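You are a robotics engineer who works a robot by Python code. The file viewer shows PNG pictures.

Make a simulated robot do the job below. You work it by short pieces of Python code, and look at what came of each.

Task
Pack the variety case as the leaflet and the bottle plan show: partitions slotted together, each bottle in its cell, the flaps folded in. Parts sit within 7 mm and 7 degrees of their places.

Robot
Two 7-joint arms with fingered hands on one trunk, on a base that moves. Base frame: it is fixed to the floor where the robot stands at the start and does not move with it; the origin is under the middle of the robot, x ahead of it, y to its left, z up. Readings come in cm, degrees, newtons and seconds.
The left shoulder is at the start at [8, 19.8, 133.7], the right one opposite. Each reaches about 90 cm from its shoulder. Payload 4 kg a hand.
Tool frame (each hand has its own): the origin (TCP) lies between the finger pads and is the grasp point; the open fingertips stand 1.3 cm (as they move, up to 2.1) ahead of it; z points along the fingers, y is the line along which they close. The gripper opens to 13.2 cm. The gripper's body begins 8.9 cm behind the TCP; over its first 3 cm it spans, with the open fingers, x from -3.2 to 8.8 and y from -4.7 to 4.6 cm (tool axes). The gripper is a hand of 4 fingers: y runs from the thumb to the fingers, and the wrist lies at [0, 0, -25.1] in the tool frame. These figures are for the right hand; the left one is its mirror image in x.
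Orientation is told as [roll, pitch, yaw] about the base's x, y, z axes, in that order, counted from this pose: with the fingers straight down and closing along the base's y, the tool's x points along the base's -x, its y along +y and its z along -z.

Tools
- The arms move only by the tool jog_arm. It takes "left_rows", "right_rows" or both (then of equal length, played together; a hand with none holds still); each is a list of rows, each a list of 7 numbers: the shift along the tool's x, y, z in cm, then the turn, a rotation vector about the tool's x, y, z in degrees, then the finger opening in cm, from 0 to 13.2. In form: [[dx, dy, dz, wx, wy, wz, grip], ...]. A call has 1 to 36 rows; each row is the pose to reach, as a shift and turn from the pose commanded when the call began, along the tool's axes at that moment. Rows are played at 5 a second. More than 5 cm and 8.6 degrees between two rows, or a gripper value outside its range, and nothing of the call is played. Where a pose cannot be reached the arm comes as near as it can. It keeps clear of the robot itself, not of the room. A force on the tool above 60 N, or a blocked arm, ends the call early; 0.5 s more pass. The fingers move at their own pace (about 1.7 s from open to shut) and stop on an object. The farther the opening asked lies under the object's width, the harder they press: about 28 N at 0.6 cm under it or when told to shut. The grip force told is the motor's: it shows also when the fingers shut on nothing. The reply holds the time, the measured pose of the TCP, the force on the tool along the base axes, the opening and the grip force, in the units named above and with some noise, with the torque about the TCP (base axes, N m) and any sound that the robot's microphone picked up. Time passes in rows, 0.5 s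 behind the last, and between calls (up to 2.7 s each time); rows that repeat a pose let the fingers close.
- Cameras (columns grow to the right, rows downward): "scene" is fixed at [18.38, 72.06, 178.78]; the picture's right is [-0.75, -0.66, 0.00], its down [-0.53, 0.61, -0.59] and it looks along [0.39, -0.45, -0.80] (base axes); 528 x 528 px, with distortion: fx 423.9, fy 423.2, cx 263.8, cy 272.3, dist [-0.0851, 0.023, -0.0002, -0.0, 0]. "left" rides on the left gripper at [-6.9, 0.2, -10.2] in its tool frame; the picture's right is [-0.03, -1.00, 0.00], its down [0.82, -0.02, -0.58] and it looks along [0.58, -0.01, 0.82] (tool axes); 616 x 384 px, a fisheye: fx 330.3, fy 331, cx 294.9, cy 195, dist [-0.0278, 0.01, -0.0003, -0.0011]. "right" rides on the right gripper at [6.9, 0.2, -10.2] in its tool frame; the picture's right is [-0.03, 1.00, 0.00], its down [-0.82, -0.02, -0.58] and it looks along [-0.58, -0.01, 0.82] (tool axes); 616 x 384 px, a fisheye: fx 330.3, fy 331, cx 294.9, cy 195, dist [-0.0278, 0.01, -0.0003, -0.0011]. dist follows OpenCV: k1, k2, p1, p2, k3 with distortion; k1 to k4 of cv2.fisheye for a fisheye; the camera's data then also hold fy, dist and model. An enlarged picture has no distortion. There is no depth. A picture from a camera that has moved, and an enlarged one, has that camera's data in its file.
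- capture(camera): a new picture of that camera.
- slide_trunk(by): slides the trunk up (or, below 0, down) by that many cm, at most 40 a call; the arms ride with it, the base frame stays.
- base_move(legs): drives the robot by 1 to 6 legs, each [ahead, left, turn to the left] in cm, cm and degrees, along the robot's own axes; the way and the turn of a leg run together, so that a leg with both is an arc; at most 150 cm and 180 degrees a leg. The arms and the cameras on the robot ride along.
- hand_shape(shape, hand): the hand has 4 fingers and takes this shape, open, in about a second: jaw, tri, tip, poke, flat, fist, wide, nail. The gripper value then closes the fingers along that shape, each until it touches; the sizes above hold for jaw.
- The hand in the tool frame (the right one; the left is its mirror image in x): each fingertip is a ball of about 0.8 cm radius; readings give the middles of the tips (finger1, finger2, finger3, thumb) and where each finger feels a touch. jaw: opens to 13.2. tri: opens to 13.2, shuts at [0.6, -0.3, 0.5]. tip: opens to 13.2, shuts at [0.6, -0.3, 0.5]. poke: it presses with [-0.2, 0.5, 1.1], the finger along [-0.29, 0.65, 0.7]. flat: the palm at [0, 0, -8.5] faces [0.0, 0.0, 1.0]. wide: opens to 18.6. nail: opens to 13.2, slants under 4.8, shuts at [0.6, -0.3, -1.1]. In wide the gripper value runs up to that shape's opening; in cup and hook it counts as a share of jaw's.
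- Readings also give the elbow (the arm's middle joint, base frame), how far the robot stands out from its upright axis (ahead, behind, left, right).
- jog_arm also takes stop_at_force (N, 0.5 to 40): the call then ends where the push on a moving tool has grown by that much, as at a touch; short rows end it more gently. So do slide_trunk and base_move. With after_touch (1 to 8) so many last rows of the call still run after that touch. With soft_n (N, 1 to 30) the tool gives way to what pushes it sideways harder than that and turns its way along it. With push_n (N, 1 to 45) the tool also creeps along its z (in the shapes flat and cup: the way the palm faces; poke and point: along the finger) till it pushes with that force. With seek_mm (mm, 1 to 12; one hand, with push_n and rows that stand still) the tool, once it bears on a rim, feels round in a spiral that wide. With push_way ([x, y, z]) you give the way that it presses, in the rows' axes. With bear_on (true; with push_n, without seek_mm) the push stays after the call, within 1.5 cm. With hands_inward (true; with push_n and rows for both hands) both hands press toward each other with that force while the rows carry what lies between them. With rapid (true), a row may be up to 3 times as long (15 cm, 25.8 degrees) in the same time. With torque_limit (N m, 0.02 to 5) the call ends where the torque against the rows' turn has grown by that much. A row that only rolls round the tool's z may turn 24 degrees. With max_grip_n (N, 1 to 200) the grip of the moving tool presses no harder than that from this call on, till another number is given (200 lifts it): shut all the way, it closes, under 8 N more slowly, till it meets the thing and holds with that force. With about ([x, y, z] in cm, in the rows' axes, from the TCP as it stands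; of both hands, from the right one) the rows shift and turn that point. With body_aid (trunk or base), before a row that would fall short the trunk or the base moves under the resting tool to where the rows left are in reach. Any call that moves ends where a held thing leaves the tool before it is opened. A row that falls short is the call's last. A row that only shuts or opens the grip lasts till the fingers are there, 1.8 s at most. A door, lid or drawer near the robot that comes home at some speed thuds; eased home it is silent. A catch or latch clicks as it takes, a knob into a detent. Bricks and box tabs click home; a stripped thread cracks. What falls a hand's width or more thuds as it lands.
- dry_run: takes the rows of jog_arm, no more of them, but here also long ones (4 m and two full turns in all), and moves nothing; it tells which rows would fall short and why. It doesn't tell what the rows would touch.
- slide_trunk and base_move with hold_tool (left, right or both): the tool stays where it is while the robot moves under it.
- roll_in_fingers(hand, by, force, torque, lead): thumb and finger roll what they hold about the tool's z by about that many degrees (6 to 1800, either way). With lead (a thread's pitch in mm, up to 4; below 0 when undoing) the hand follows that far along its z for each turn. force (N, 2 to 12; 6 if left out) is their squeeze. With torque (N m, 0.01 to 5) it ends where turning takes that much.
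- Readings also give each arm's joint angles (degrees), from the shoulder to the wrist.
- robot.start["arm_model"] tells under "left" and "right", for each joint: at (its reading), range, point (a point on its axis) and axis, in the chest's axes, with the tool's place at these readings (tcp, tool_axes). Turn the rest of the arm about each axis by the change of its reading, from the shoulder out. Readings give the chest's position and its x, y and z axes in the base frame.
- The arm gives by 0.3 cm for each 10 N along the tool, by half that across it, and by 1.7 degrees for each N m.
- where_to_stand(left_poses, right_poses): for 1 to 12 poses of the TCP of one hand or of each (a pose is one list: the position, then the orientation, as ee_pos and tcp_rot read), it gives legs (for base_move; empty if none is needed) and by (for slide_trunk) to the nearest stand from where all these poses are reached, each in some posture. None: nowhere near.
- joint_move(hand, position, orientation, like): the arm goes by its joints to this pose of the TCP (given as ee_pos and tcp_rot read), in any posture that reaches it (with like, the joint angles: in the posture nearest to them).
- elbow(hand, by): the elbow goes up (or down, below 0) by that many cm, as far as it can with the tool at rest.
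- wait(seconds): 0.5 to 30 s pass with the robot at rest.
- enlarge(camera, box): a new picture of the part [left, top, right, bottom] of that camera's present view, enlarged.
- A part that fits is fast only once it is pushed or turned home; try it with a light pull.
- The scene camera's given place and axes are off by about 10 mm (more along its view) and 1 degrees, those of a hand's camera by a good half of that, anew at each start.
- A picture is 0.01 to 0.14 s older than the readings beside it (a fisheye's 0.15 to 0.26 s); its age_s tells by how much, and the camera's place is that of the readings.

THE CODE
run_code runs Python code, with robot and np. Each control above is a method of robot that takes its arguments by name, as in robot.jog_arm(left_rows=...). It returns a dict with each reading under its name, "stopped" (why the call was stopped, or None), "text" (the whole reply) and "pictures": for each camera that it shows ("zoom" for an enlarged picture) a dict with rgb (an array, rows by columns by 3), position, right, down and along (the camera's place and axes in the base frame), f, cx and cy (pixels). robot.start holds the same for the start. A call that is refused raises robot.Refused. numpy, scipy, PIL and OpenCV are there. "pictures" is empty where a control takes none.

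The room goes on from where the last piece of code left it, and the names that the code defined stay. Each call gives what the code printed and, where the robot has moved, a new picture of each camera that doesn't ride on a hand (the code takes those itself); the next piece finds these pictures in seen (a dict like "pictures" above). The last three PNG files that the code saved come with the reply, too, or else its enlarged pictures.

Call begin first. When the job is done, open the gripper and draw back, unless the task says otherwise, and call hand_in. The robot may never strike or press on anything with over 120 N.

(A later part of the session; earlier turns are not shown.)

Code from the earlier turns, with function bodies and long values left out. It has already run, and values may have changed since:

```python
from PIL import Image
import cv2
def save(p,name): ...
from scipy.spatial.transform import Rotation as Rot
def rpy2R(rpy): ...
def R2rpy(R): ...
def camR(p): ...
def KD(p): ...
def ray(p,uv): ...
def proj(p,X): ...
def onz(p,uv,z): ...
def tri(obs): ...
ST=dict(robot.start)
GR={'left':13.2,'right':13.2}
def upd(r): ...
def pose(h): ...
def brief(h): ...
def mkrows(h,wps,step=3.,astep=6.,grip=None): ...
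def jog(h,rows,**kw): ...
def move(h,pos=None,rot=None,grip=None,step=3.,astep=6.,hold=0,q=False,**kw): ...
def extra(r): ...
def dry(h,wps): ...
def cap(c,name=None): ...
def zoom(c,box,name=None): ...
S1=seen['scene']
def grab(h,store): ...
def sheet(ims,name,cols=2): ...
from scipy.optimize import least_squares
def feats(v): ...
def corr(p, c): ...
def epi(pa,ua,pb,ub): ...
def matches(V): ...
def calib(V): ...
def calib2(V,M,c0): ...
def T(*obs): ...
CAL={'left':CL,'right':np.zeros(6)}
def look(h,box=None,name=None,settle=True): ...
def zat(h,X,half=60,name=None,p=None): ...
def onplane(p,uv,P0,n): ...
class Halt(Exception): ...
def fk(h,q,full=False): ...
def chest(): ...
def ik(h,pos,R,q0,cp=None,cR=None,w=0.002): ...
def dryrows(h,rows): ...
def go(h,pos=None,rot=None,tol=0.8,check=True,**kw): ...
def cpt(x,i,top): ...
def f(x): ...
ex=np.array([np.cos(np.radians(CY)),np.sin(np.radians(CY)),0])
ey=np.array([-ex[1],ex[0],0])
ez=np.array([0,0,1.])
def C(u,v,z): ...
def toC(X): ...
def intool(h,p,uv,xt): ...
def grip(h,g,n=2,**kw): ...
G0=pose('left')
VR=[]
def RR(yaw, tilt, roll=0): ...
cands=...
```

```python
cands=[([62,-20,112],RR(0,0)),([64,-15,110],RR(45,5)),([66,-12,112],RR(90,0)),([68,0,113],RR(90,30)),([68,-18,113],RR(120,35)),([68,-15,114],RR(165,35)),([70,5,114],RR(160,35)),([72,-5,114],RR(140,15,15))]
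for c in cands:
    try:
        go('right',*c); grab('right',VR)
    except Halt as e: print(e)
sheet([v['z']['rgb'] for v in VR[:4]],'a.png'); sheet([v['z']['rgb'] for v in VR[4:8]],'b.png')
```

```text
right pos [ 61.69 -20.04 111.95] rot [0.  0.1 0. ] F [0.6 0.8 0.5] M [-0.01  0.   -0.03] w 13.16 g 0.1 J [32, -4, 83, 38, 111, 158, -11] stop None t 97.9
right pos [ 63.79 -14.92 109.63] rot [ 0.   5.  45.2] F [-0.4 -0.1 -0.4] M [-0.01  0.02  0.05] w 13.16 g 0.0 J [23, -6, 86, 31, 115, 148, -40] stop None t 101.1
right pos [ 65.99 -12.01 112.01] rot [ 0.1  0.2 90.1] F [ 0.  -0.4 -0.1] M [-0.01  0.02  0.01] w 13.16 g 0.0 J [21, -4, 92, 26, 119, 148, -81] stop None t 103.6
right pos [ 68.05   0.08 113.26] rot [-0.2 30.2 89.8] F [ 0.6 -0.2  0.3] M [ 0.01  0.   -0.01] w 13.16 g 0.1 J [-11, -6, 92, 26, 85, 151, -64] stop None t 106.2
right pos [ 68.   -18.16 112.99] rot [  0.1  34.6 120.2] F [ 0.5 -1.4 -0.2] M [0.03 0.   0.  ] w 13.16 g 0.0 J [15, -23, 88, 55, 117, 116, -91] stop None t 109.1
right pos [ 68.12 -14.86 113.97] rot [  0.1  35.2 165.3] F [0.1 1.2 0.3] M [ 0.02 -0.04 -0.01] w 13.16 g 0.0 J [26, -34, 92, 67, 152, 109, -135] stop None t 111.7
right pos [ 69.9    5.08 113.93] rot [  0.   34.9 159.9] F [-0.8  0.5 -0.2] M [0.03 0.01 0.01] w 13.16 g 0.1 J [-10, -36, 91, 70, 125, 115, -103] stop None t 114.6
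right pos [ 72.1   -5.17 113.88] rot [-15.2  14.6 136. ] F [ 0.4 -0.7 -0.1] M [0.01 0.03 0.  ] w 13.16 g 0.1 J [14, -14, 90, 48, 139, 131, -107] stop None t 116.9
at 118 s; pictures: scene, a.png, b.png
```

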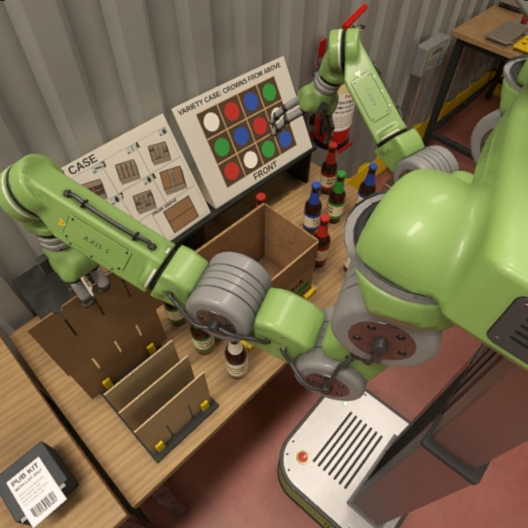

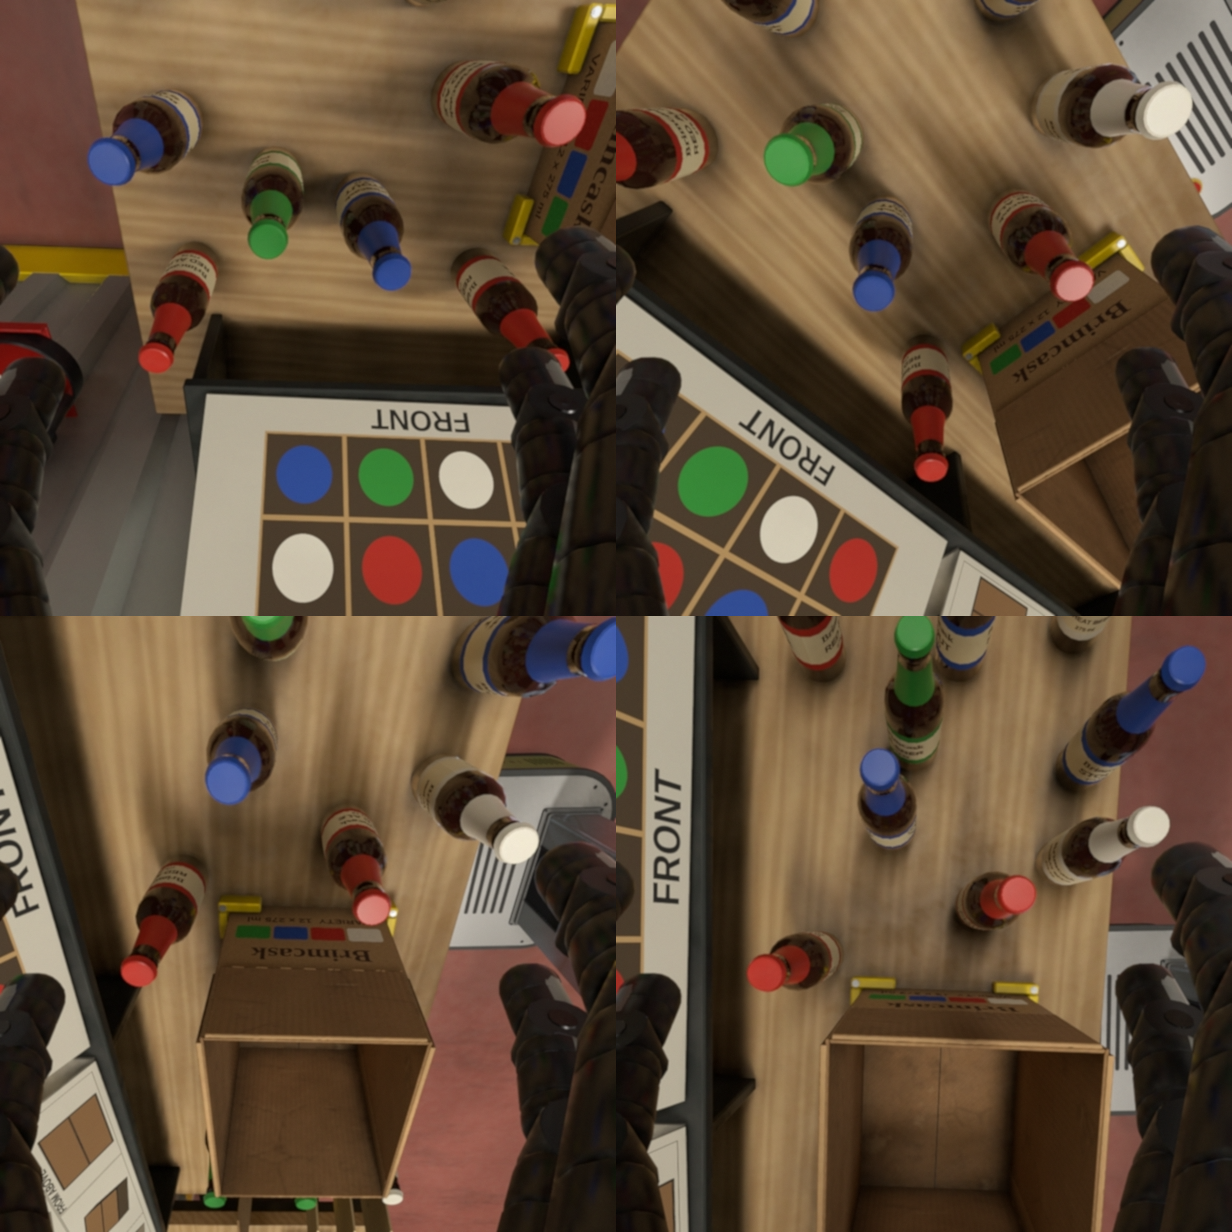

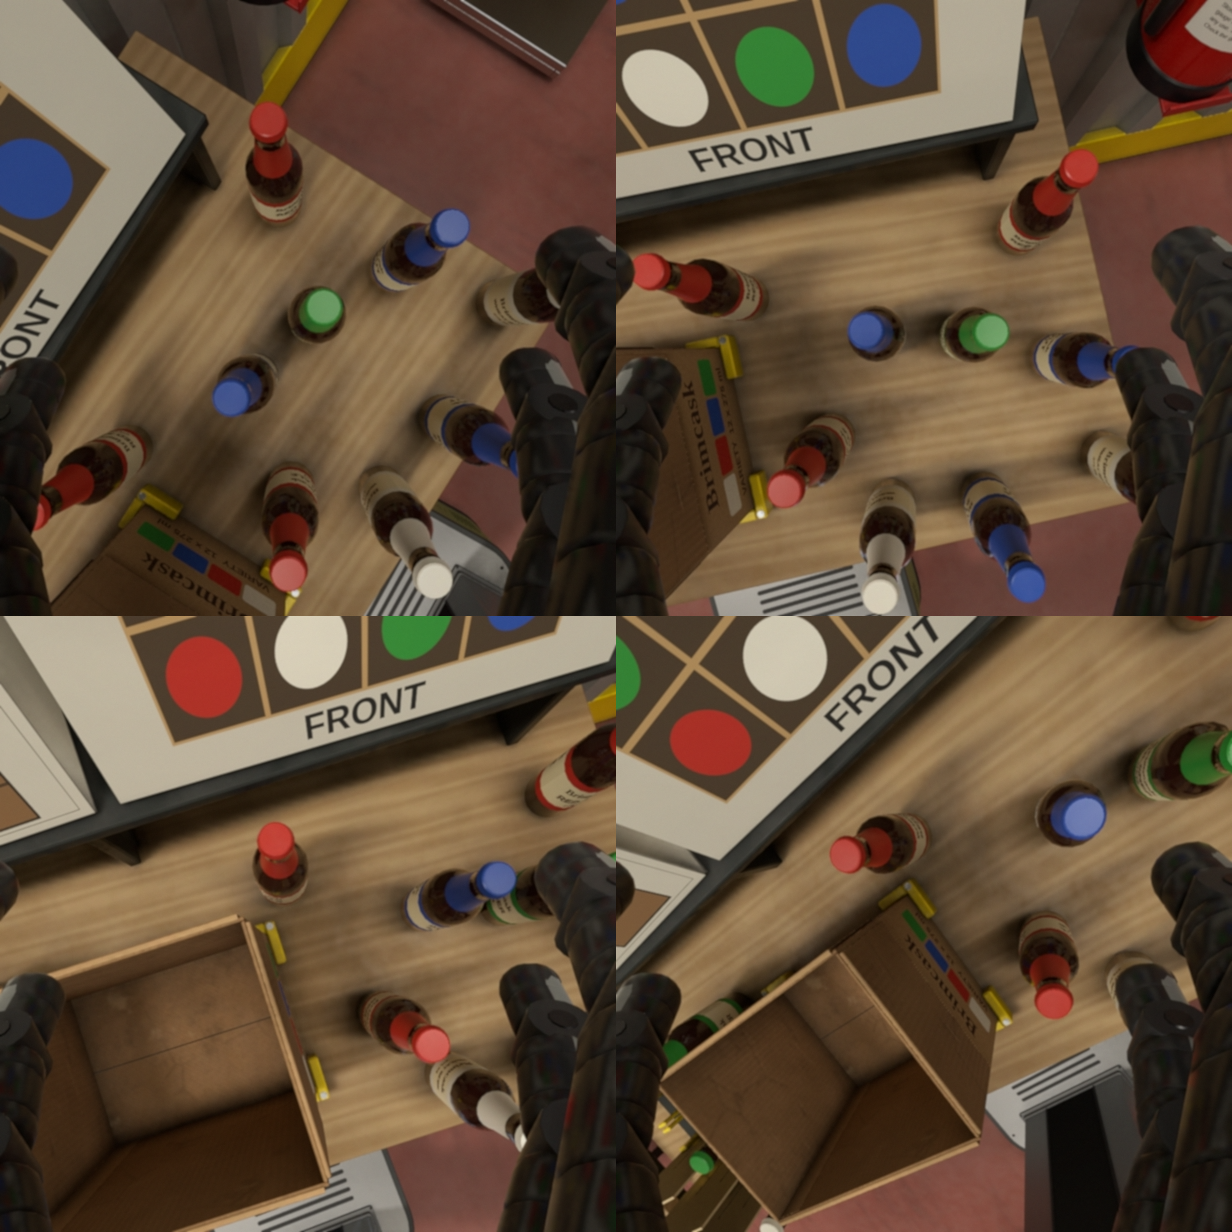

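```python
CR,MR=calib(VR); CR=calib2(VR,MR,CR); CAL['right']=CR
def TR(*obs): return tri([(VR[i]['zc'],uv) for i,uv in obs])
B={}
for k,o in {'R_far':[(1,(315,467)),(2,(139,355)),(3,(149,357)),(5,(35,271)),(6,(275,222)),(7,(230,239))],
'R_near':[(0,(562,119)),(1,(458,282)),(2,(372,291)),(3,(401,277)),(4,(289,572)),(5,(170,490)),(6,(431,429)),(7,(438,386))],
'R_end':[(0,(156,358)),(4,(268,120)),(5,(465,167))],
'B_mid':[(0,(392,272)),(1,(258,291)),(2,(227,166)),(3,(263,151)),(4,(231,397)),(5,(250,329)),(6,(497,263)),(7,(467,200))],
'B_end':[(0,(110,161)),(4,(450,227))],
'B_near':[(3,(569,50)),(5,(410,583))],
'G_r':[(0,(267,240)),(1,(171,160)),(3,(298,18)),(4,(323,309)),(5,(374,332))],
'W_mid':[(1,(550,109)),(2,(517,228)),(3,(533,209)),(4,(433,580)),(5,(264,595))]}.items():
    X,e=TR(*o); B[k]=X; print(k,X,e)
print(onz(S1,(414,181),92.1),onz(S1,(373,167),92.1),onz(S1,(391,209),92.1))
```

```text
[(0, 1, 121), (0, 2, 29), (0, 3, 10), (0, 6, 17), (0, 7, 23), (1, 2, 89), (1, 3, 16), (1, 4, 37), (1, 6, 9), (1, 7, 35), (2, 3, 9), (2, 4, 100), (2, 5, 64), (2, 6, 6), (2, 7, 15), (3, 5, 11), (3, 6, 65), (3, 7, 29), (4, 5, 132), (4, 6, 4), (4, 7, 13), (5, 6, 21), (5, 7, 50), (6, 7, 60)]
before 5.329903983383683 after 0.3331678824722671 [ 0.11 -0.07  0.88  0.69  1.03 -0.18] sd [0.03 0.03 0.02 0.04 0.04 0.03]
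0.17766345134073938 [ 0.26 -0.03  0.89  0.63  0.91  0.04] sd [0.04 0.04 0.09 0.05 0.05 0.1 ]
[[-0.01  0.03  0.01 -0.1   0.04  0.04]
 [ 0.03 -0.    0.01  0.09 -0.05  0.05]
 [ 0.   -0.    0.02 -0.04  0.   -0.04]
 [ 0.01 -0.04  0.01  0.05 -0.    0.07]
 [ 0.02  0.02 -0.   -0.02  0.08 -0.03]
 [-0.    0.01  0.03 -0.07 -0.05 -0.04]
 [-0.03  0.02 -0.02  0.04 -0.04 -0.09]
 [-0.02 -0.04 -0.05  0.06  0.04  0.03]]
R_far [79.08  2.81 91.95] [0.03, 0.04, 0.04, 0.11, 0.1, 0.07]
R_near [59.7  -2.73 91.95] [0.18, 0.1, 0.1, 0.11, 0.02, 0.01, 0.02, 0.02]
R_end [ 77.58 -31.85  91.82] [0.07, 0.04, 0.06]
B_mid [ 69.92 -12.19  91.97] [0.13, 0.05, 0.07, 0.08, 0.01, 0.09, 0.04, 0.05]
B_end [ 61.55 -31.66  91.37] [0.01, 0.01]
B_near [ 47.83 -18.6   92.36] [0.03, 0.03]
G_r [ 67.09 -21.47  91.94] [0.1, 0.11, 0.04, 0.12, 0.07]
W_mid [49.91 -7.56 92.02] [0.08, 0.03, 0.05, 0.08, 0.04]
[ 48.64 -33.07  92.1 ] [ 61.72 -30.19  92.1 ] [ 47.76 -17.63  92.1 ]
at 118 s; pictures: none, as the robot has not moved
```

```python
go('right',[70,-14,110],RR(87,-10))
UL=3.2
go('left',[72,42,114.8],[0,0,-93.36],step=2.5)
go('left',C(UL,0,114.8),[0,0,-93.36],step=2.5)
pr=look('right',name='a.png'); pl=look('left',name='b.png',settle=False)
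```

```text
right pos [ 70.01 -13.92 110.06] rot [ -0.3 -10.4  87.2] F [0.2 0.  0.4] M [-0.01 -0.01 -0.02] w 13.16 g 0.0 J [26, 15, 74, 22, 127, 152, -83] stop None t 120.7
left pos [ 71.98  42.28 114.53] rot [  0.2  -0.3 -93.4] F [0.3 0.7 0.6] M [-0.01  0.02  0.02] w 0.0 g 14.8 J [-1, 10, 92, 12, 63, -151, 60] stop None t 123.4
left pos [ 68.    19.84 115.02] rot [  0.2   0.1 -93.5] F [-0.7  0.3  0.2] M [-0.02  0.02  0.04] w 0.0 g 14.9 J [-28, 18, 91, 1, 56, -142, 80] stop None t 126.0
at 127 s; pictures: scene, a.png, b.png
```

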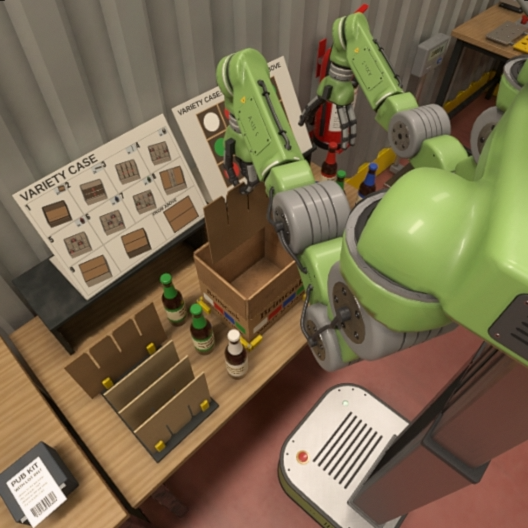

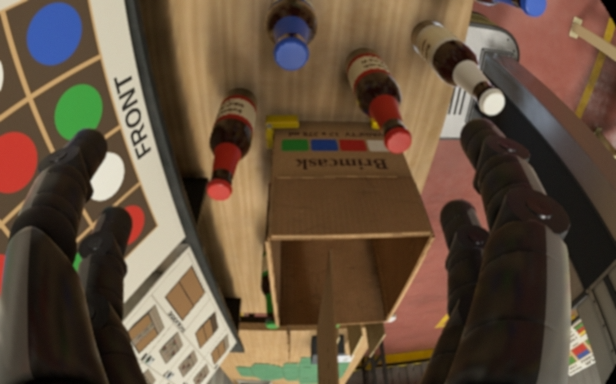

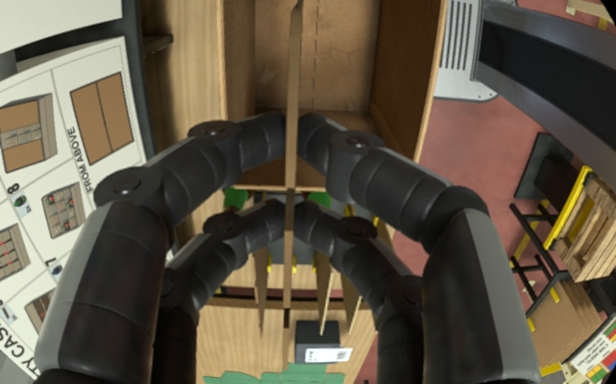

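```python
go('right',[67,-12,110],RR(87,-35))
upd(robot.wait(seconds=0.5))
W1=zat('right',C(UL,-12.5,104),130,'a.png')
W2=zat('right',C(UL,-12.5,97),40,'b.png')
W3=zat('right',C(UL,-12.5,115),40,'c.png')
```

```text
right pos [ 66.99 -11.86 110.1 ] rot [  0.2 -34.9  86.9] F [0.6 0.2 0.9] M [-0.02 -0.02  0.02] w 13.16 g 0.0 J [35, 16, 76, 11, 139, 164, -95] stop None t 128.6
at 129 s; pictures: scene, a.png, b.png, c.png
```

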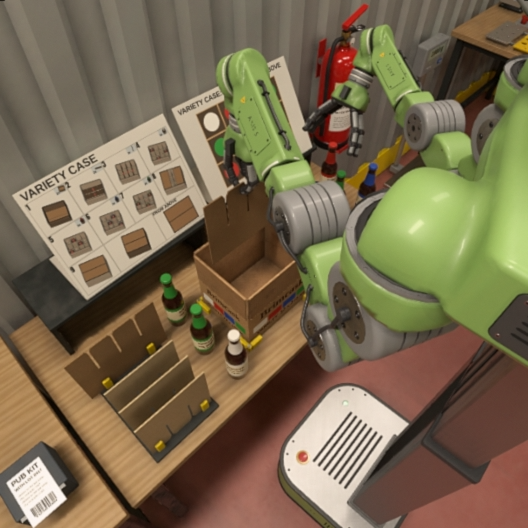

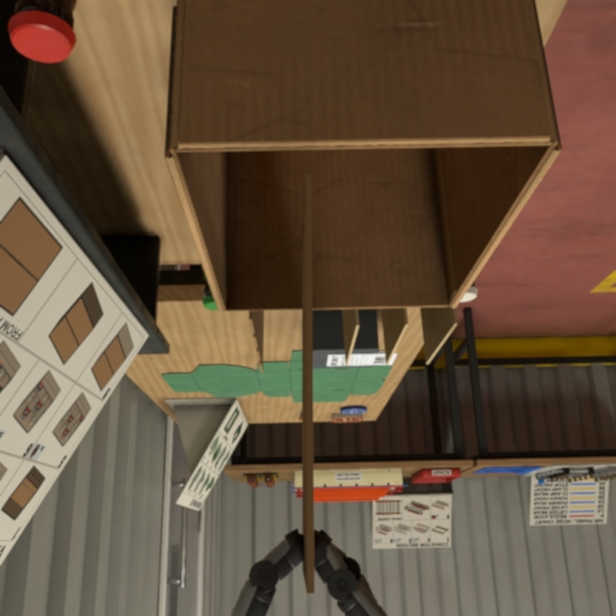

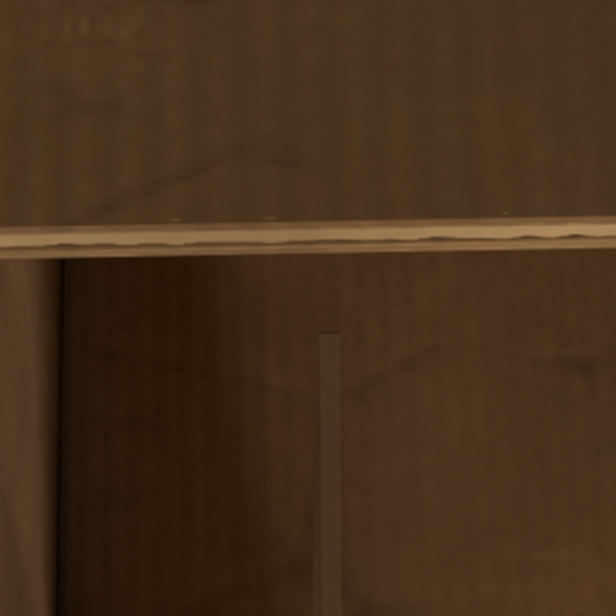

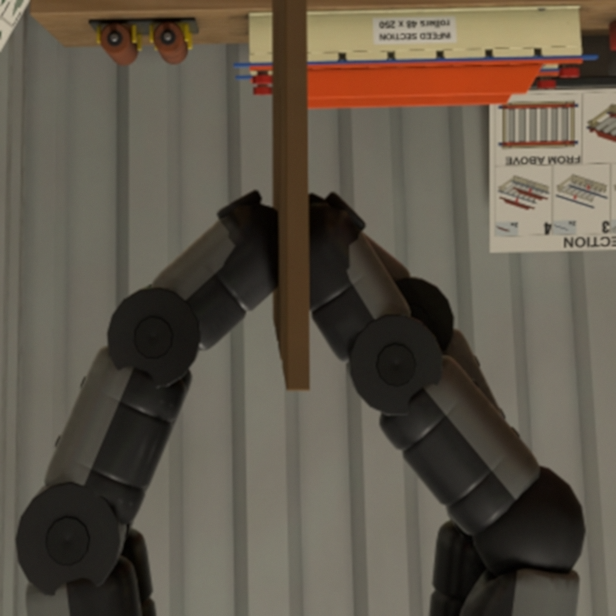

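```python
Pv=C(0,-12.5,0)
print('bottom',toC(onplane(W2,(329,332),Pv,ey)),'top',toC(onplane(W3,(298,389),Pv,ey)))
print('rim',toC(onz(W1,[(178,153),(548,146),(227,305),(447,302)],95.71)))
print('tcp',toC(pose('left')[0]))
Pv=C(0,-12.5,0)
print(intool('left',W3,[(153,336),(68,541),(395,364),(530,520)],-2.7))
```

```text
bottom [  2.93 -12.5   97.23] top [  3.39 -12.5  116.21]
rim [[  9.48 -12.18  95.71]
 [ -9.35 -12.1   95.71]
 [  9.35  11.68  95.71]
 [ -9.1   12.22  95.71]]
tcp [  3.2   -0.18 115.  ]
[[-2.7   2.53 -0.93]
 [-2.7   3.97 -4.04]
 [-2.7  -1.6  -1.48]
 [-2.7  -3.74 -3.93]]
at 129 s; pictures: none, as the robot has not moved
```

```python
z=look('left',[200,0,400,200],'a.png'); z2=look('left',[200,130,400,330],'b.png',settle=False)
def onTz(h,p,uv,zt):
    P,R=pose(h); X=onplane(p,uv,P+R[:,2]*zt,R[:,2]); return (X-P)@R
print(onTz('left',z,[(294,160),(281,585)],-0.98))
```

```text
[[-5.41  0.19 -0.98]
 [-0.78  0.19 -0.98]]
at 130 s; pictures: scene, a.png, b.png
```

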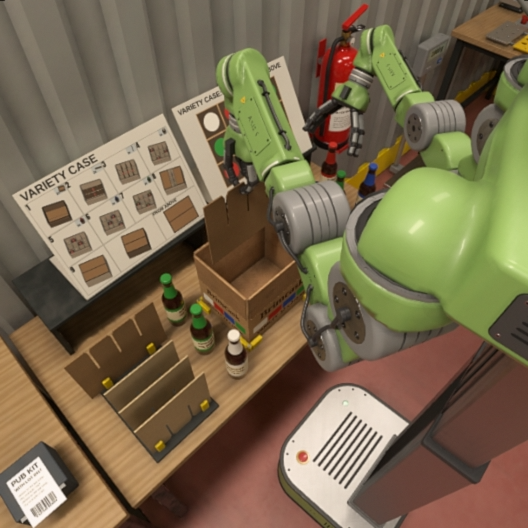

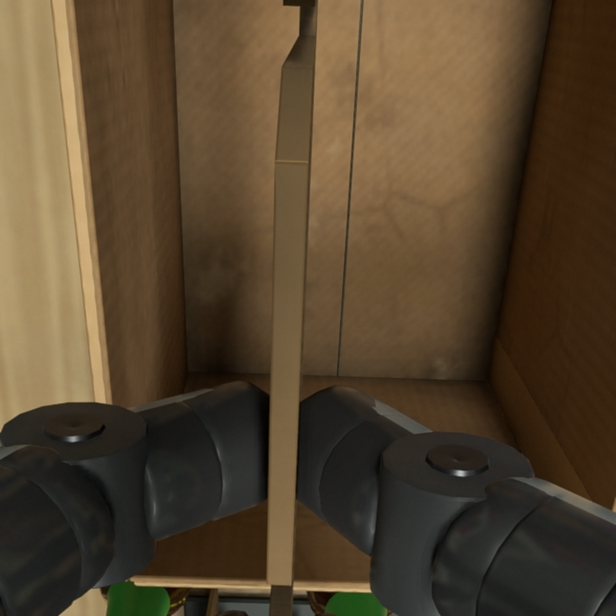

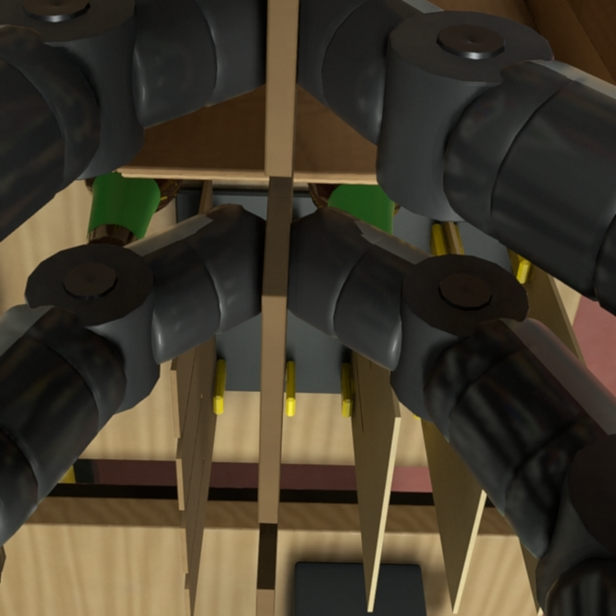

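```python
def fit_top(h,obs):
    P,R=pose(h)
    def f(x):
        return np.concatenate([(proj(p,P+R@np.array([x[0]+s*np.cos(x[3]),x[1]+s*x[4],x[2]+s*np.sin(x[3])]))-uv)/p['f']*12 for p,s,uv in obs]+[[x[3]*2]])
    s=least_squares(f,[0,0,-1,0,0]); print('centre in tool',s.x[:3],'pitch,yaw deg',np.degrees(s.x[3:]),'res',s.fun); return s.x
xx=fit_top('left',[(z,-5.48,(292,161)),(z,-0.92,(281,585)),(z2,-0.92,(280,177)),(z2,0.92,(274,294)),(z2,5.48,(268,524)),(z2,7.32,(266,588))])
P,R=pose('left'); print(toC(P+R@xx[:3]))
def Rw(rv,R): return Rot.from_rotvec(rv,degrees=True).as_matrix()@R
RP_=Rw(ey*-1.4,rpy2R([0.0,0.1,-93.36]))
go('left',C(UL-0.2,-0.1,114.6),RP_)
upd(robot.wait(seconds=0.5))
W2=zat('right',C(UL,-12.5,97),40,'b.png'); W3=zat('right',C(UL,-12.5,115),40,'c.png')
```

```text
centre in tool [ 0.06  0.21 -1.06] pitch,yaw deg [0.54 0.06] res [ 0.01  0.01 -0.02 -0.02 -0.01 -0.03  0.01  0.05  0.   -0.03  0.    0.02  0.02]
[  3.4   -0.13 116.06]
left pos [ 67.87  19.92 114.54] rot [  1.1   0.2 -93.4] F [0.2 0.3 0.1] M [-0.03 -0.03  0.02] w 0.0 g 15.3 J [-28, 15, 92, 3, 54, -141, 79] stop None t 130.3
at 131 s; pictures: scene, b.png, c.png
```

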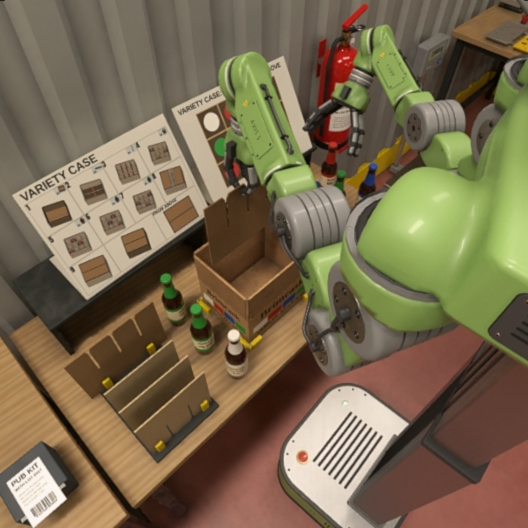

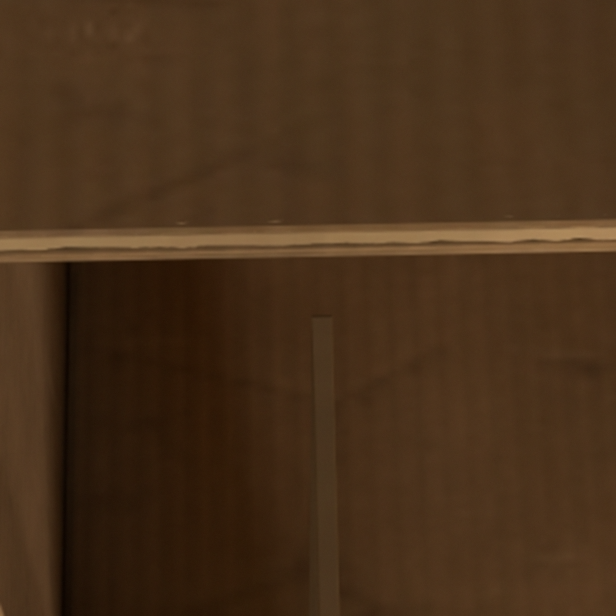

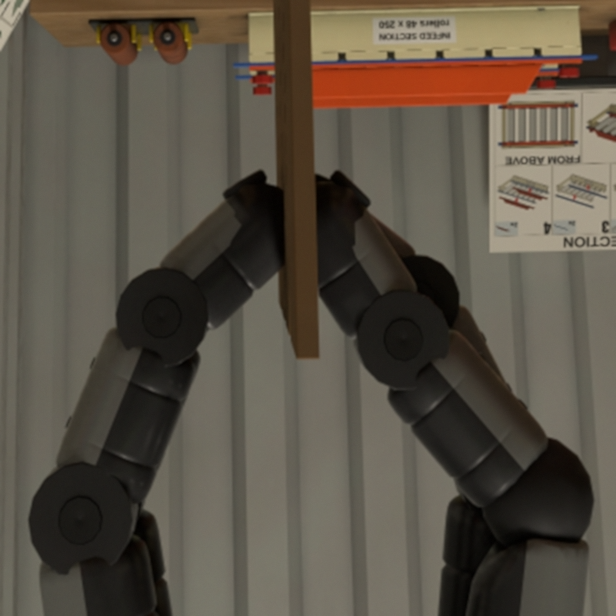

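```python
print('bottom',toC(onplane(W2,(322,317),Pv,ey)),'top',toC(onplane(W3,(308,358),Pv,ey)))
print('tcp',toC(pose('left')[0]))
RP_=Rw(ey*-1.4,rpy2R([0.0,0.1,-93.36]))
go('left',C(UL-0.2,-0.05,114.6),Rw(ez*12,RP_))
go('left',C(UL-0.2,-0.05,110.5),Rw(ez*12,RP_),step=0.7,stop_at_force=2.5)
upd(robot.wait(seconds=0.5))
W1=zat('right',C(UL,0,98),100,'a.png')
```

```text
bottom [  3.09 -12.5   96.93] top [  3.2  -12.5  115.82]
tcp [  3.11  -0.1  114.63]
left pos [ 67.82  20.02 114.5 ] rot [  1.5   0.2 -81.3] F [ 1.  -0.1 -0.6] M [ 0.01 -0.02 -0.02] w 0.0 g 15.1 J [-28, 15, 94, 1, 52, -139, 90] stop None t 131.6
left pos [ 67.52  20.08 110.49] rot [  1.4   0.3 -81.5] F [ 0.3  0.8 -0.5] M [ 0.04  0.03 -0.01] w 0.0 g 14.9 J [-28, 10, 91, 5, 48, -134, 86] stop None t 133.5
at 134 s; pictures: scene, a.png
```

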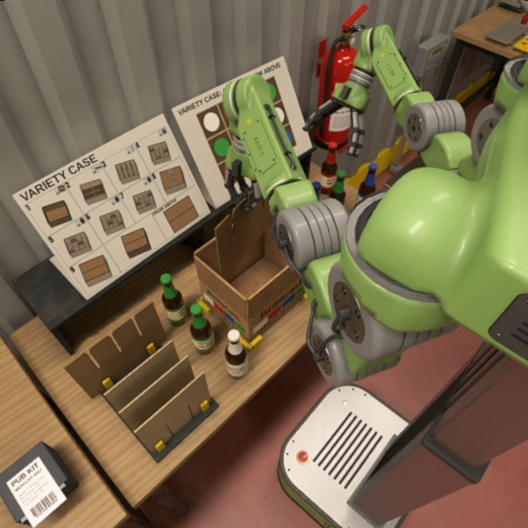

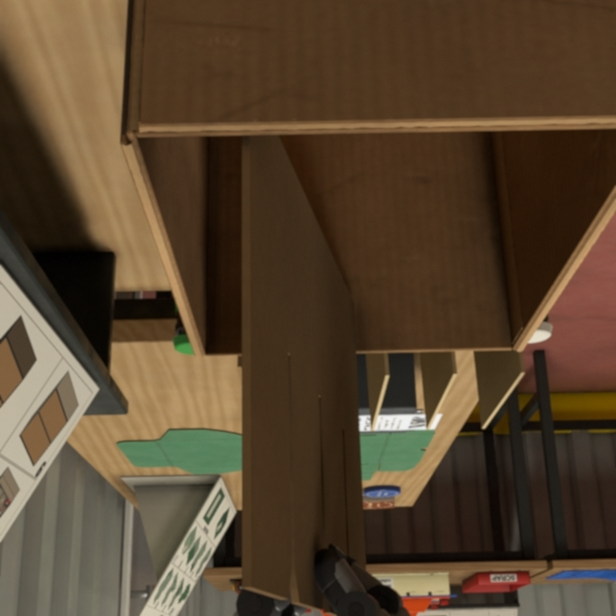

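```python
go('left',C(UL-0.2,-0.05,96),Rw(ez*12,RP_),step=1.0,stop_at_force=3)
def fmean(h,t=1.0):
    upd(robot.wait(seconds=t)); F=np.array(ST[h+'_ft_force']);M=np.array(ST[h+'_moment'])
    print('mean F(case axes)',np.array([F@ex,F@ey,F[2]]),'M',np.array([M@ex,M@ey,M[2]]),'tcp',toC(pose(h)[0]),np.array(ST[h+'_tcp_rot'])); return F
fmean('left',2)
go('left',C(UL-0.2,-0.05,94),RP_,astep=1.5,stop_at_force=3)
fmean('left',2)
go('right',[68,-4,112],RR(87,0))
upd(robot.wait(seconds=0.5))
W1=zat('right',C(UL,0,88),110,'a.png')
```

```text
left pos [67.92 19.88 95.94] rot [  1.6   0.  -81.5] F [ 0.5 -0.5  0.4] M [0.01 0.01 0.01] w 0.0 g 14.9 J [-28, 5, 73, 14, 35, -111, 73] stop None t 140.3
mean F(case axes) [ 0.05 -0.8  -0.1 ] M [ 0.01  0.05 -0.01] tcp [ 3.15 -0.16 95.94] [  1.6   0.  -81.5]
left pos [67.69 20.03 93.82] rot [  1.    0.1 -93.2] F [-0.3  0.  -0.7] M [-0.01  0.    0.  ] w 0.0 g 15.2 J [-28, 5, 69, 16, 34, -109, 60] stop None t 144.3
mean F(case axes) [-0.02  0.4  -0.4 ] M [ 0.03  0.01 -0.02] tcp [ 2.93 -0.04 93.85] [  1.2   0.  -93.2]
right pos [ 67.92  -3.93 112.09] rot [ 0.1  0.2 87. ] F [-0.1 -0.1 -0.2] M [-0.02  0.03  0.  ] w 13.16 g 0.0 J [10, -4, 94, 25, 113, 156, -74] stop None t 148.1
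at 149 s; pictures: scene, a.png
```

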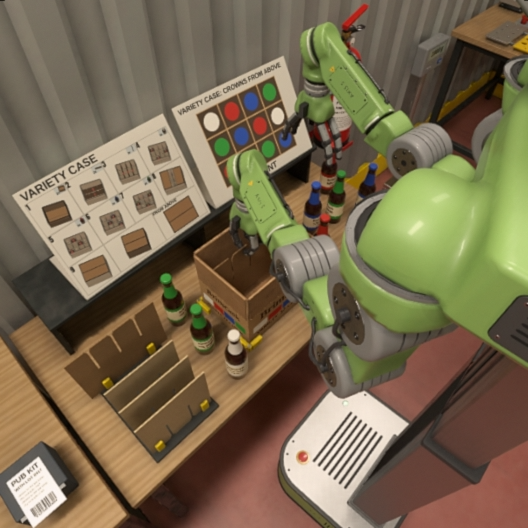

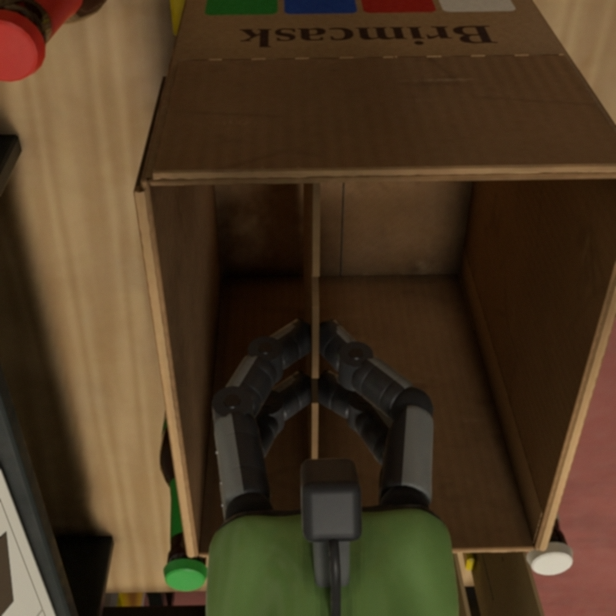

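```python
go('left',C(3.05,-0.05,91.2),RP_,step=0.7,stop_at_force=3)
r=move('left',C(3.05,-0.05,89.4),RP_,step=0.15,stop_at_force=2)
fmean('left',1.5)
go('right',[66.6,0,113],RR(86.6,0))
upd(robot.wait(seconds=0.5))
W1=zat('right',C(UL,0,86),70,'a.png'); print(toC(W1['position']))
z=look('left',[200,0,400,200],'b.png',settle=False)
```

```text
left pos [67.9  19.93 91.29] rot [  1.6  -0.1 -93.1] F [ 0.  -0.7  0.2] M [ 0.01 -0.03 -0.01] w 0.0 g 14.9 J [-28, 6, 65, 17, 32, -104, 58] stop None t 150.1
left pos [67.91 20.19 90.24] rot [  1.3   0.2 -93.4] F [0.1 0.7 0.4] M [-0.04 -0.04  0.  ] w 0.0 g 14.8 J [-28, 7, 63, 16, 31, -103, 57] stop stopped in row 10 (left hand): the force on the tool changed by as much as was asked; the commanded pose now lies on the row's line, as far along as the tool got t 152.6
left joints allow a turn about the tool's z of: [240.0, -110.0]
stops so far: 2
stopped in row 10 (left hand): the force on the tool changed by as much as was asked; the commanded pose now lies on the row's line, as far along as the tool got
mean F(case axes) [-0.19 -0.11 -0.5 ] M [-0.01  0.02  0.01] tcp [ 3.02 -0.12 90.3 ] [  1.3   0.3 -93.4]
Traceback (most recent call last):
  File "code45", line 4, in <module>
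    go('right',[66.6,0,113],RR(86.6,0))
    ~~^^^^^^^^^^^^^^^^^^^^^^^^^^^^^^^^^
  File "code25", line 8, in go
    if not ok: raise Halt('dry: '+t)
               ^^^^^^^^^^^^^^^^^^^^^
Halt: dry: right hand would fall short: row 2 (row 2: joint 3, 6 at its end (1 is at the shoulder); short by 1.1 cm and 0.0 degrees; no clear posture reaches the last pose from here; it does with the base 0.0 cm ahead and 10.0 to the left; it does with the tool turned by [-1.0, -15.0, 0.0] degrees about the base axes; with body_aid the robot looks for a place from which the rows are in reach)
at 154 s; pictures: scene
```

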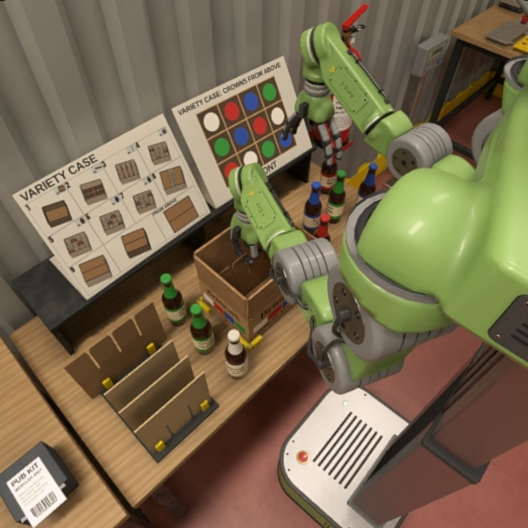

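```python
go('right',C(3.4,-20,110),RR(86.64,5))
upd(robot.wait(seconds=0.5))
W1=zat('right',C(UL,0,84),60,'a.png'); print(toC(W1['position']))
z=look('left',[200,0,400,200],'b.png',settle=False)
```

```text
right pos [ 67.03   0.11 110.12] rot [ 0.1  4.9 86.8] F [-0.2  0.  -0.4] M [0.02 0.02 0.  ] w 13.16 g 0.1 J [2, -10, 94, 32, 109, 154, -67] stop None t 155.0
[  2.9  -25.55 119.94]
at 155 s; pictures: scene, a.png, b.png
```

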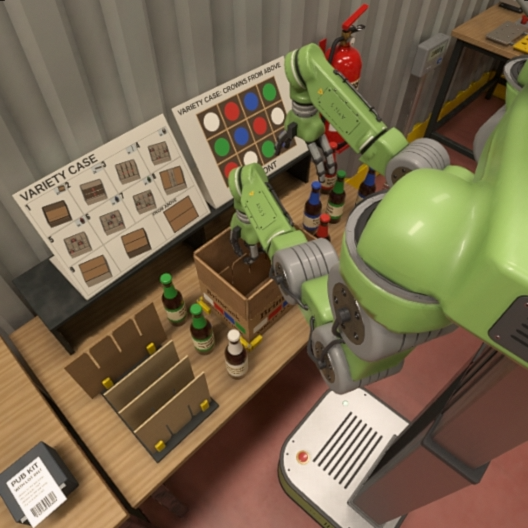

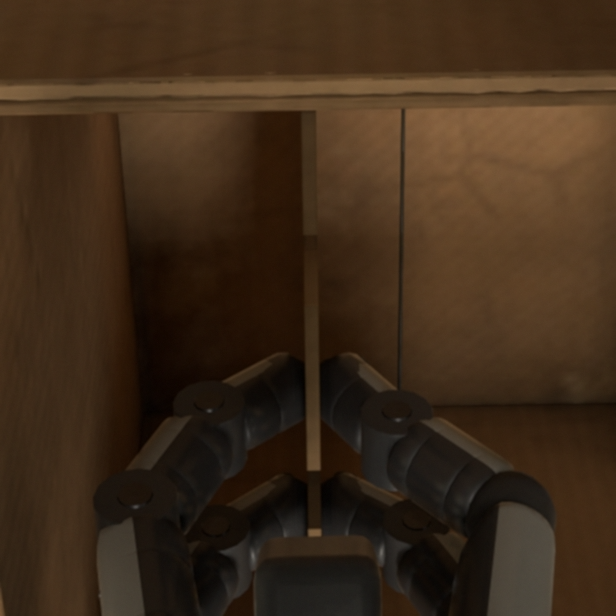

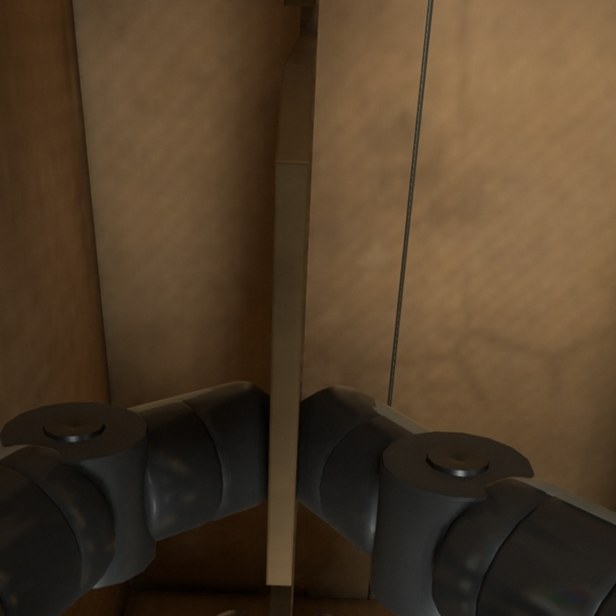

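```python
print('seam',toC(onz(z,[(430,2),(392,400)],72.6)),'wall',toC(onz(z,[(74,2),(107,380)],72.6)))
print('top',toC(onz(z,[(292,161),(281,585)],91.35)),'slot bottom',toC(onz(z,[(308,20)],81.2)),'cam',toC(z['position']))
print('R: seam',toC(onz(W1,[(403,115),(399,380)],72.6)),'top',toC(onz(W1,[(309,115),(311,240),(314,465)],91.35)))
Image.fromarray(cv2.resize(cv2.convertScaleAbs(z['rgb'][0:120,240:360],alpha=2),None,fx=5,fy=5,interpolation=cv2.INTER_CUBIC)).save('a.png')
W2=zat('right',C(UL,-3,91),22); Image.fromarray(cv2.convertScaleAbs(W2['rgb'],alpha=2.5)).save('b.png')
```

```text
seam [[ 0.07 -6.42 72.6 ]
 [-0.01  4.5  72.6 ]] wall [[ 9.42 -6.14 72.6 ]
 [ 9.55  4.21 72.6 ]]
top [[ 3.07 -5.32 91.35]
 [ 3.06 -0.69 91.35]] slot bottom [ 3.11 -6.13 81.2 ] cam [ 2.84 -6.57 99.88]
R: seam [[ 0.11  0.48 72.6 ]
 [ 0.16 11.52 72.6 ]] top [[ 3.1  -9.87 91.35]
 [ 3.11 -6.88 91.35]
 [ 3.16 -0.77 91.35]]
at 155 s; pictures: a.png, b.png
```

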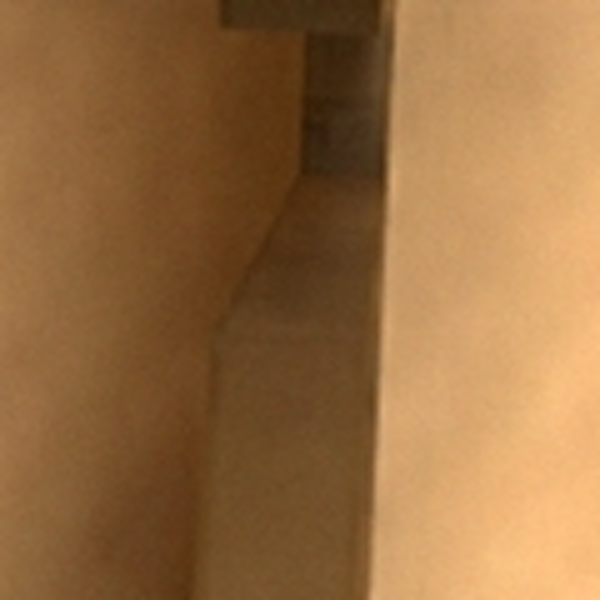

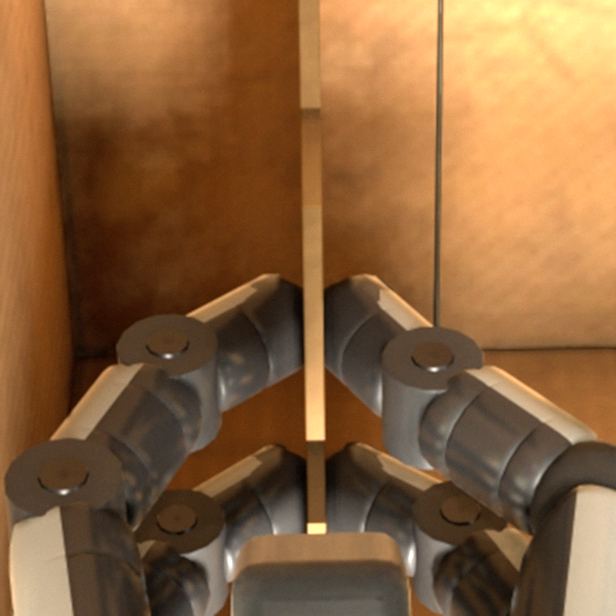

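```python
r=jog('left',[[0,0,0.04,0,0,0,0],[0,0,0.08,0,0,0,0],[0,0,0.08,0,0,0,0]]); fmean('left',1.5)
r=jog('left',[[0,0,0,0,0,0,0.5],[0,0,0,0,0,0,0.9],[0,0,0,0,0,0,1.3]]); brief('left'); print(extra(r))
upd(robot.wait(seconds=1.5)); print(ST.get('left_touch'), [l for l in ST['text'].split('\n') if 'touch' in l])
z=look('left',[200,0,400,200],'a.png',settle=False)
W2=zat('right',C(UL,-3,91),22); Image.fromarray(cv2.convertScaleAbs(W2['rgb'],alpha=2.5)).save('b.png')
```

```text
mean F(case axes) [0.46 0.63 2.4 ] M [-0.    0.01  0.01] tcp [ 3.11 -0.07 90.33] [  1.3   0.2 -93.4]
left pos [67.94 20.16 90.16] rot [  1.3   0.3 -93.4] F [ 0.4  0.3 -0.1] M [0.   0.02 0.05] w 1.39 g 0.0 J [-28, 7, 63, 16, 31, -102, 57] stop None t 159.3
left joints allow a turn about the tool's z of: [240.0, -110.0]
stops so far: 2
[[-1.8, 0.04, 0.52], [1.77, 0.22, 0.43], [1.8, -0.12, 0.52], [-1.81, -0.23, 0.49]] []
at 161 s; pictures: scene, a.png, b.png
```

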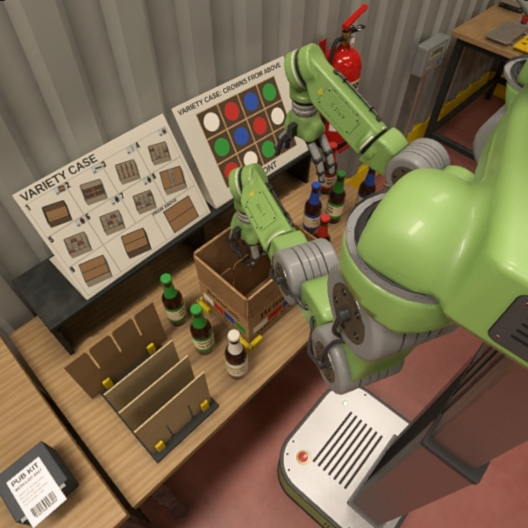

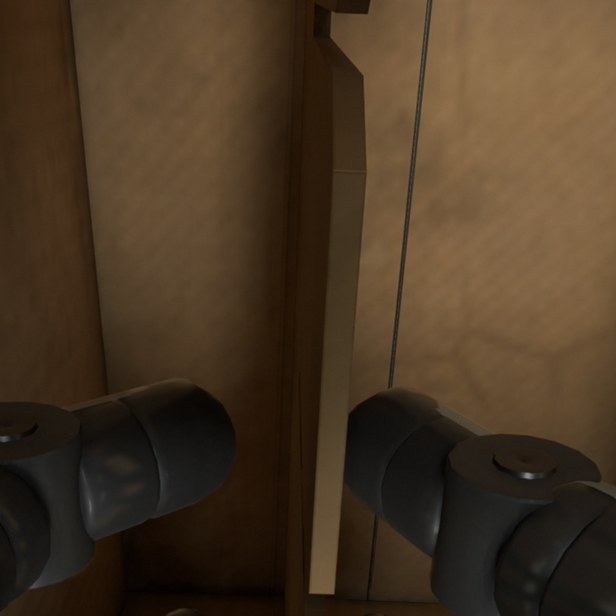

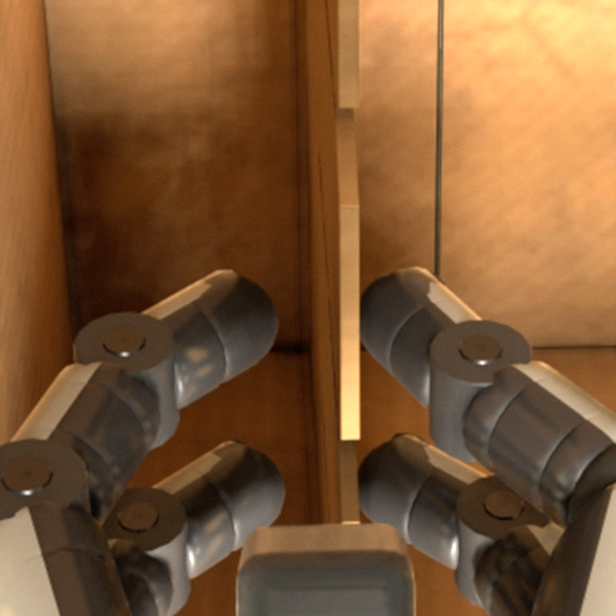

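```python
print('R foot',toC(onz(W2,[(297,100),(308,100),(300,300),(311,300)],72.6)),'seam',toC(onz(W2,[(440,100),(437,250)],72.6)),'top',toC(onz(W2,[(348,100),(350,430)],91.3)))
print('L foot',toC(onz(z,[(291,100),(303,100),(281,400),(293,400)],72.6)),'top',toC(onz(z,[(349,172),(323,593)],91.3)))
z3=zoom('left',[270,0,330,60]); Image.fromarray(cv2.convertScaleAbs(z3['rgb'],alpha=3)).save('a.png')
Image.fromarray(cv2.convertScaleAbs(z['rgb'],alpha=3)).save('b.png')
```

```text
R foot [[ 3.6   4.9  72.6 ]
 [ 3.33  4.9  72.6 ]
 [ 3.66 11.03 72.6 ]
 [ 3.37 11.03 72.6 ]] seam [[ 0.1   4.98 72.6 ]
 [ 0.14  9.51 72.6 ]] top [[ 2.57 -7.12 91.3 ]
 [ 2.61 -0.78 91.3 ]]
L foot [[ 3.61 -4.15 72.6 ]
 [ 3.28 -4.16 72.6 ]
 [ 3.68  4.56 72.6 ]
 [ 3.28  4.54 72.6 ]] top [[ 2.54 -5.29 91.3 ]
 [ 2.54 -0.69 91.3 ]]
at 161 s; pictures: a.png, b.png
```

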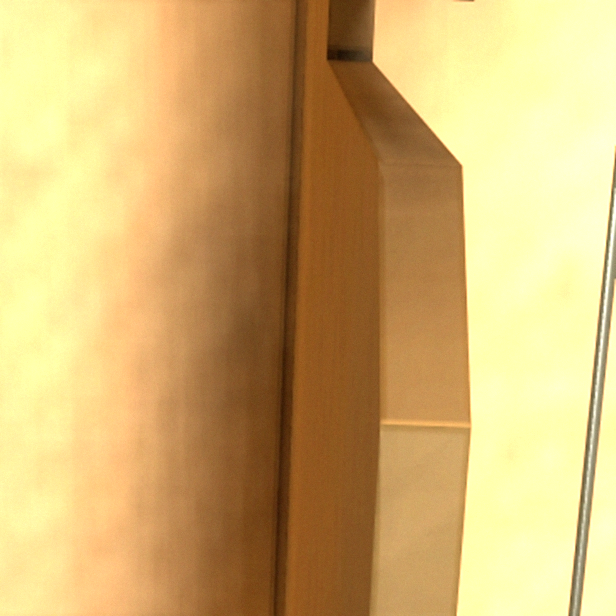

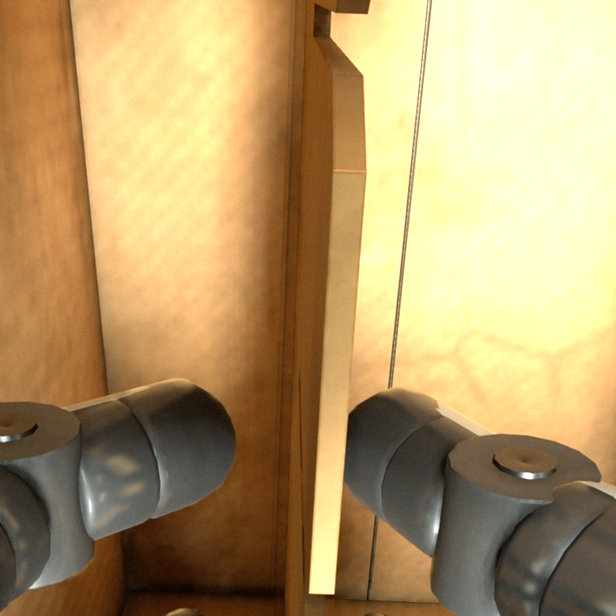

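```python
def rel(h,d,n=1,g=None,**kw):
    P,R=pose(h); t=R.T@np.array(d,float); g=GR[h] if g is None else g
    rows=[[*(t*(i+1)/n).tolist(),0,0,0,g] for i in range(n)]
    r=jog(h,rows,**kw)
    if r['stopped'] or 'sound' in r['text']: print(extra(r))
    return r
def peek():
    W=zat('right',C(UL,-3,91),22); return W,cv2.convertScaleAbs(W['rgb'],alpha=2.5)
ims=[]
rel('left',ex*0.5,10); upd(robot.wait(seconds=1)); print(toC(pose('left')[0])); W,i=peek(); ims.append(i)
rel('left',ex*0.12,4); upd(robot.wait(seconds=1)); print(toC(pose('left')[0])); W,i=peek(); ims.append(i)
rel('left',-ex*0.6,10); upd(robot.wait(seconds=1)); print(toC(pose('left')[0])); W,i=peek(); ims.append(i)
upd(robot.wait(seconds=3)); W,i=peek(); ims.append(i)
sheet(ims,'a.png')
```

```text
[ 3.5  -0.02 90.34]
[ 3.66 -0.07 90.14]
[ 3.12  0.09 90.19]
at 173 s; pictures: scene, a.png
```

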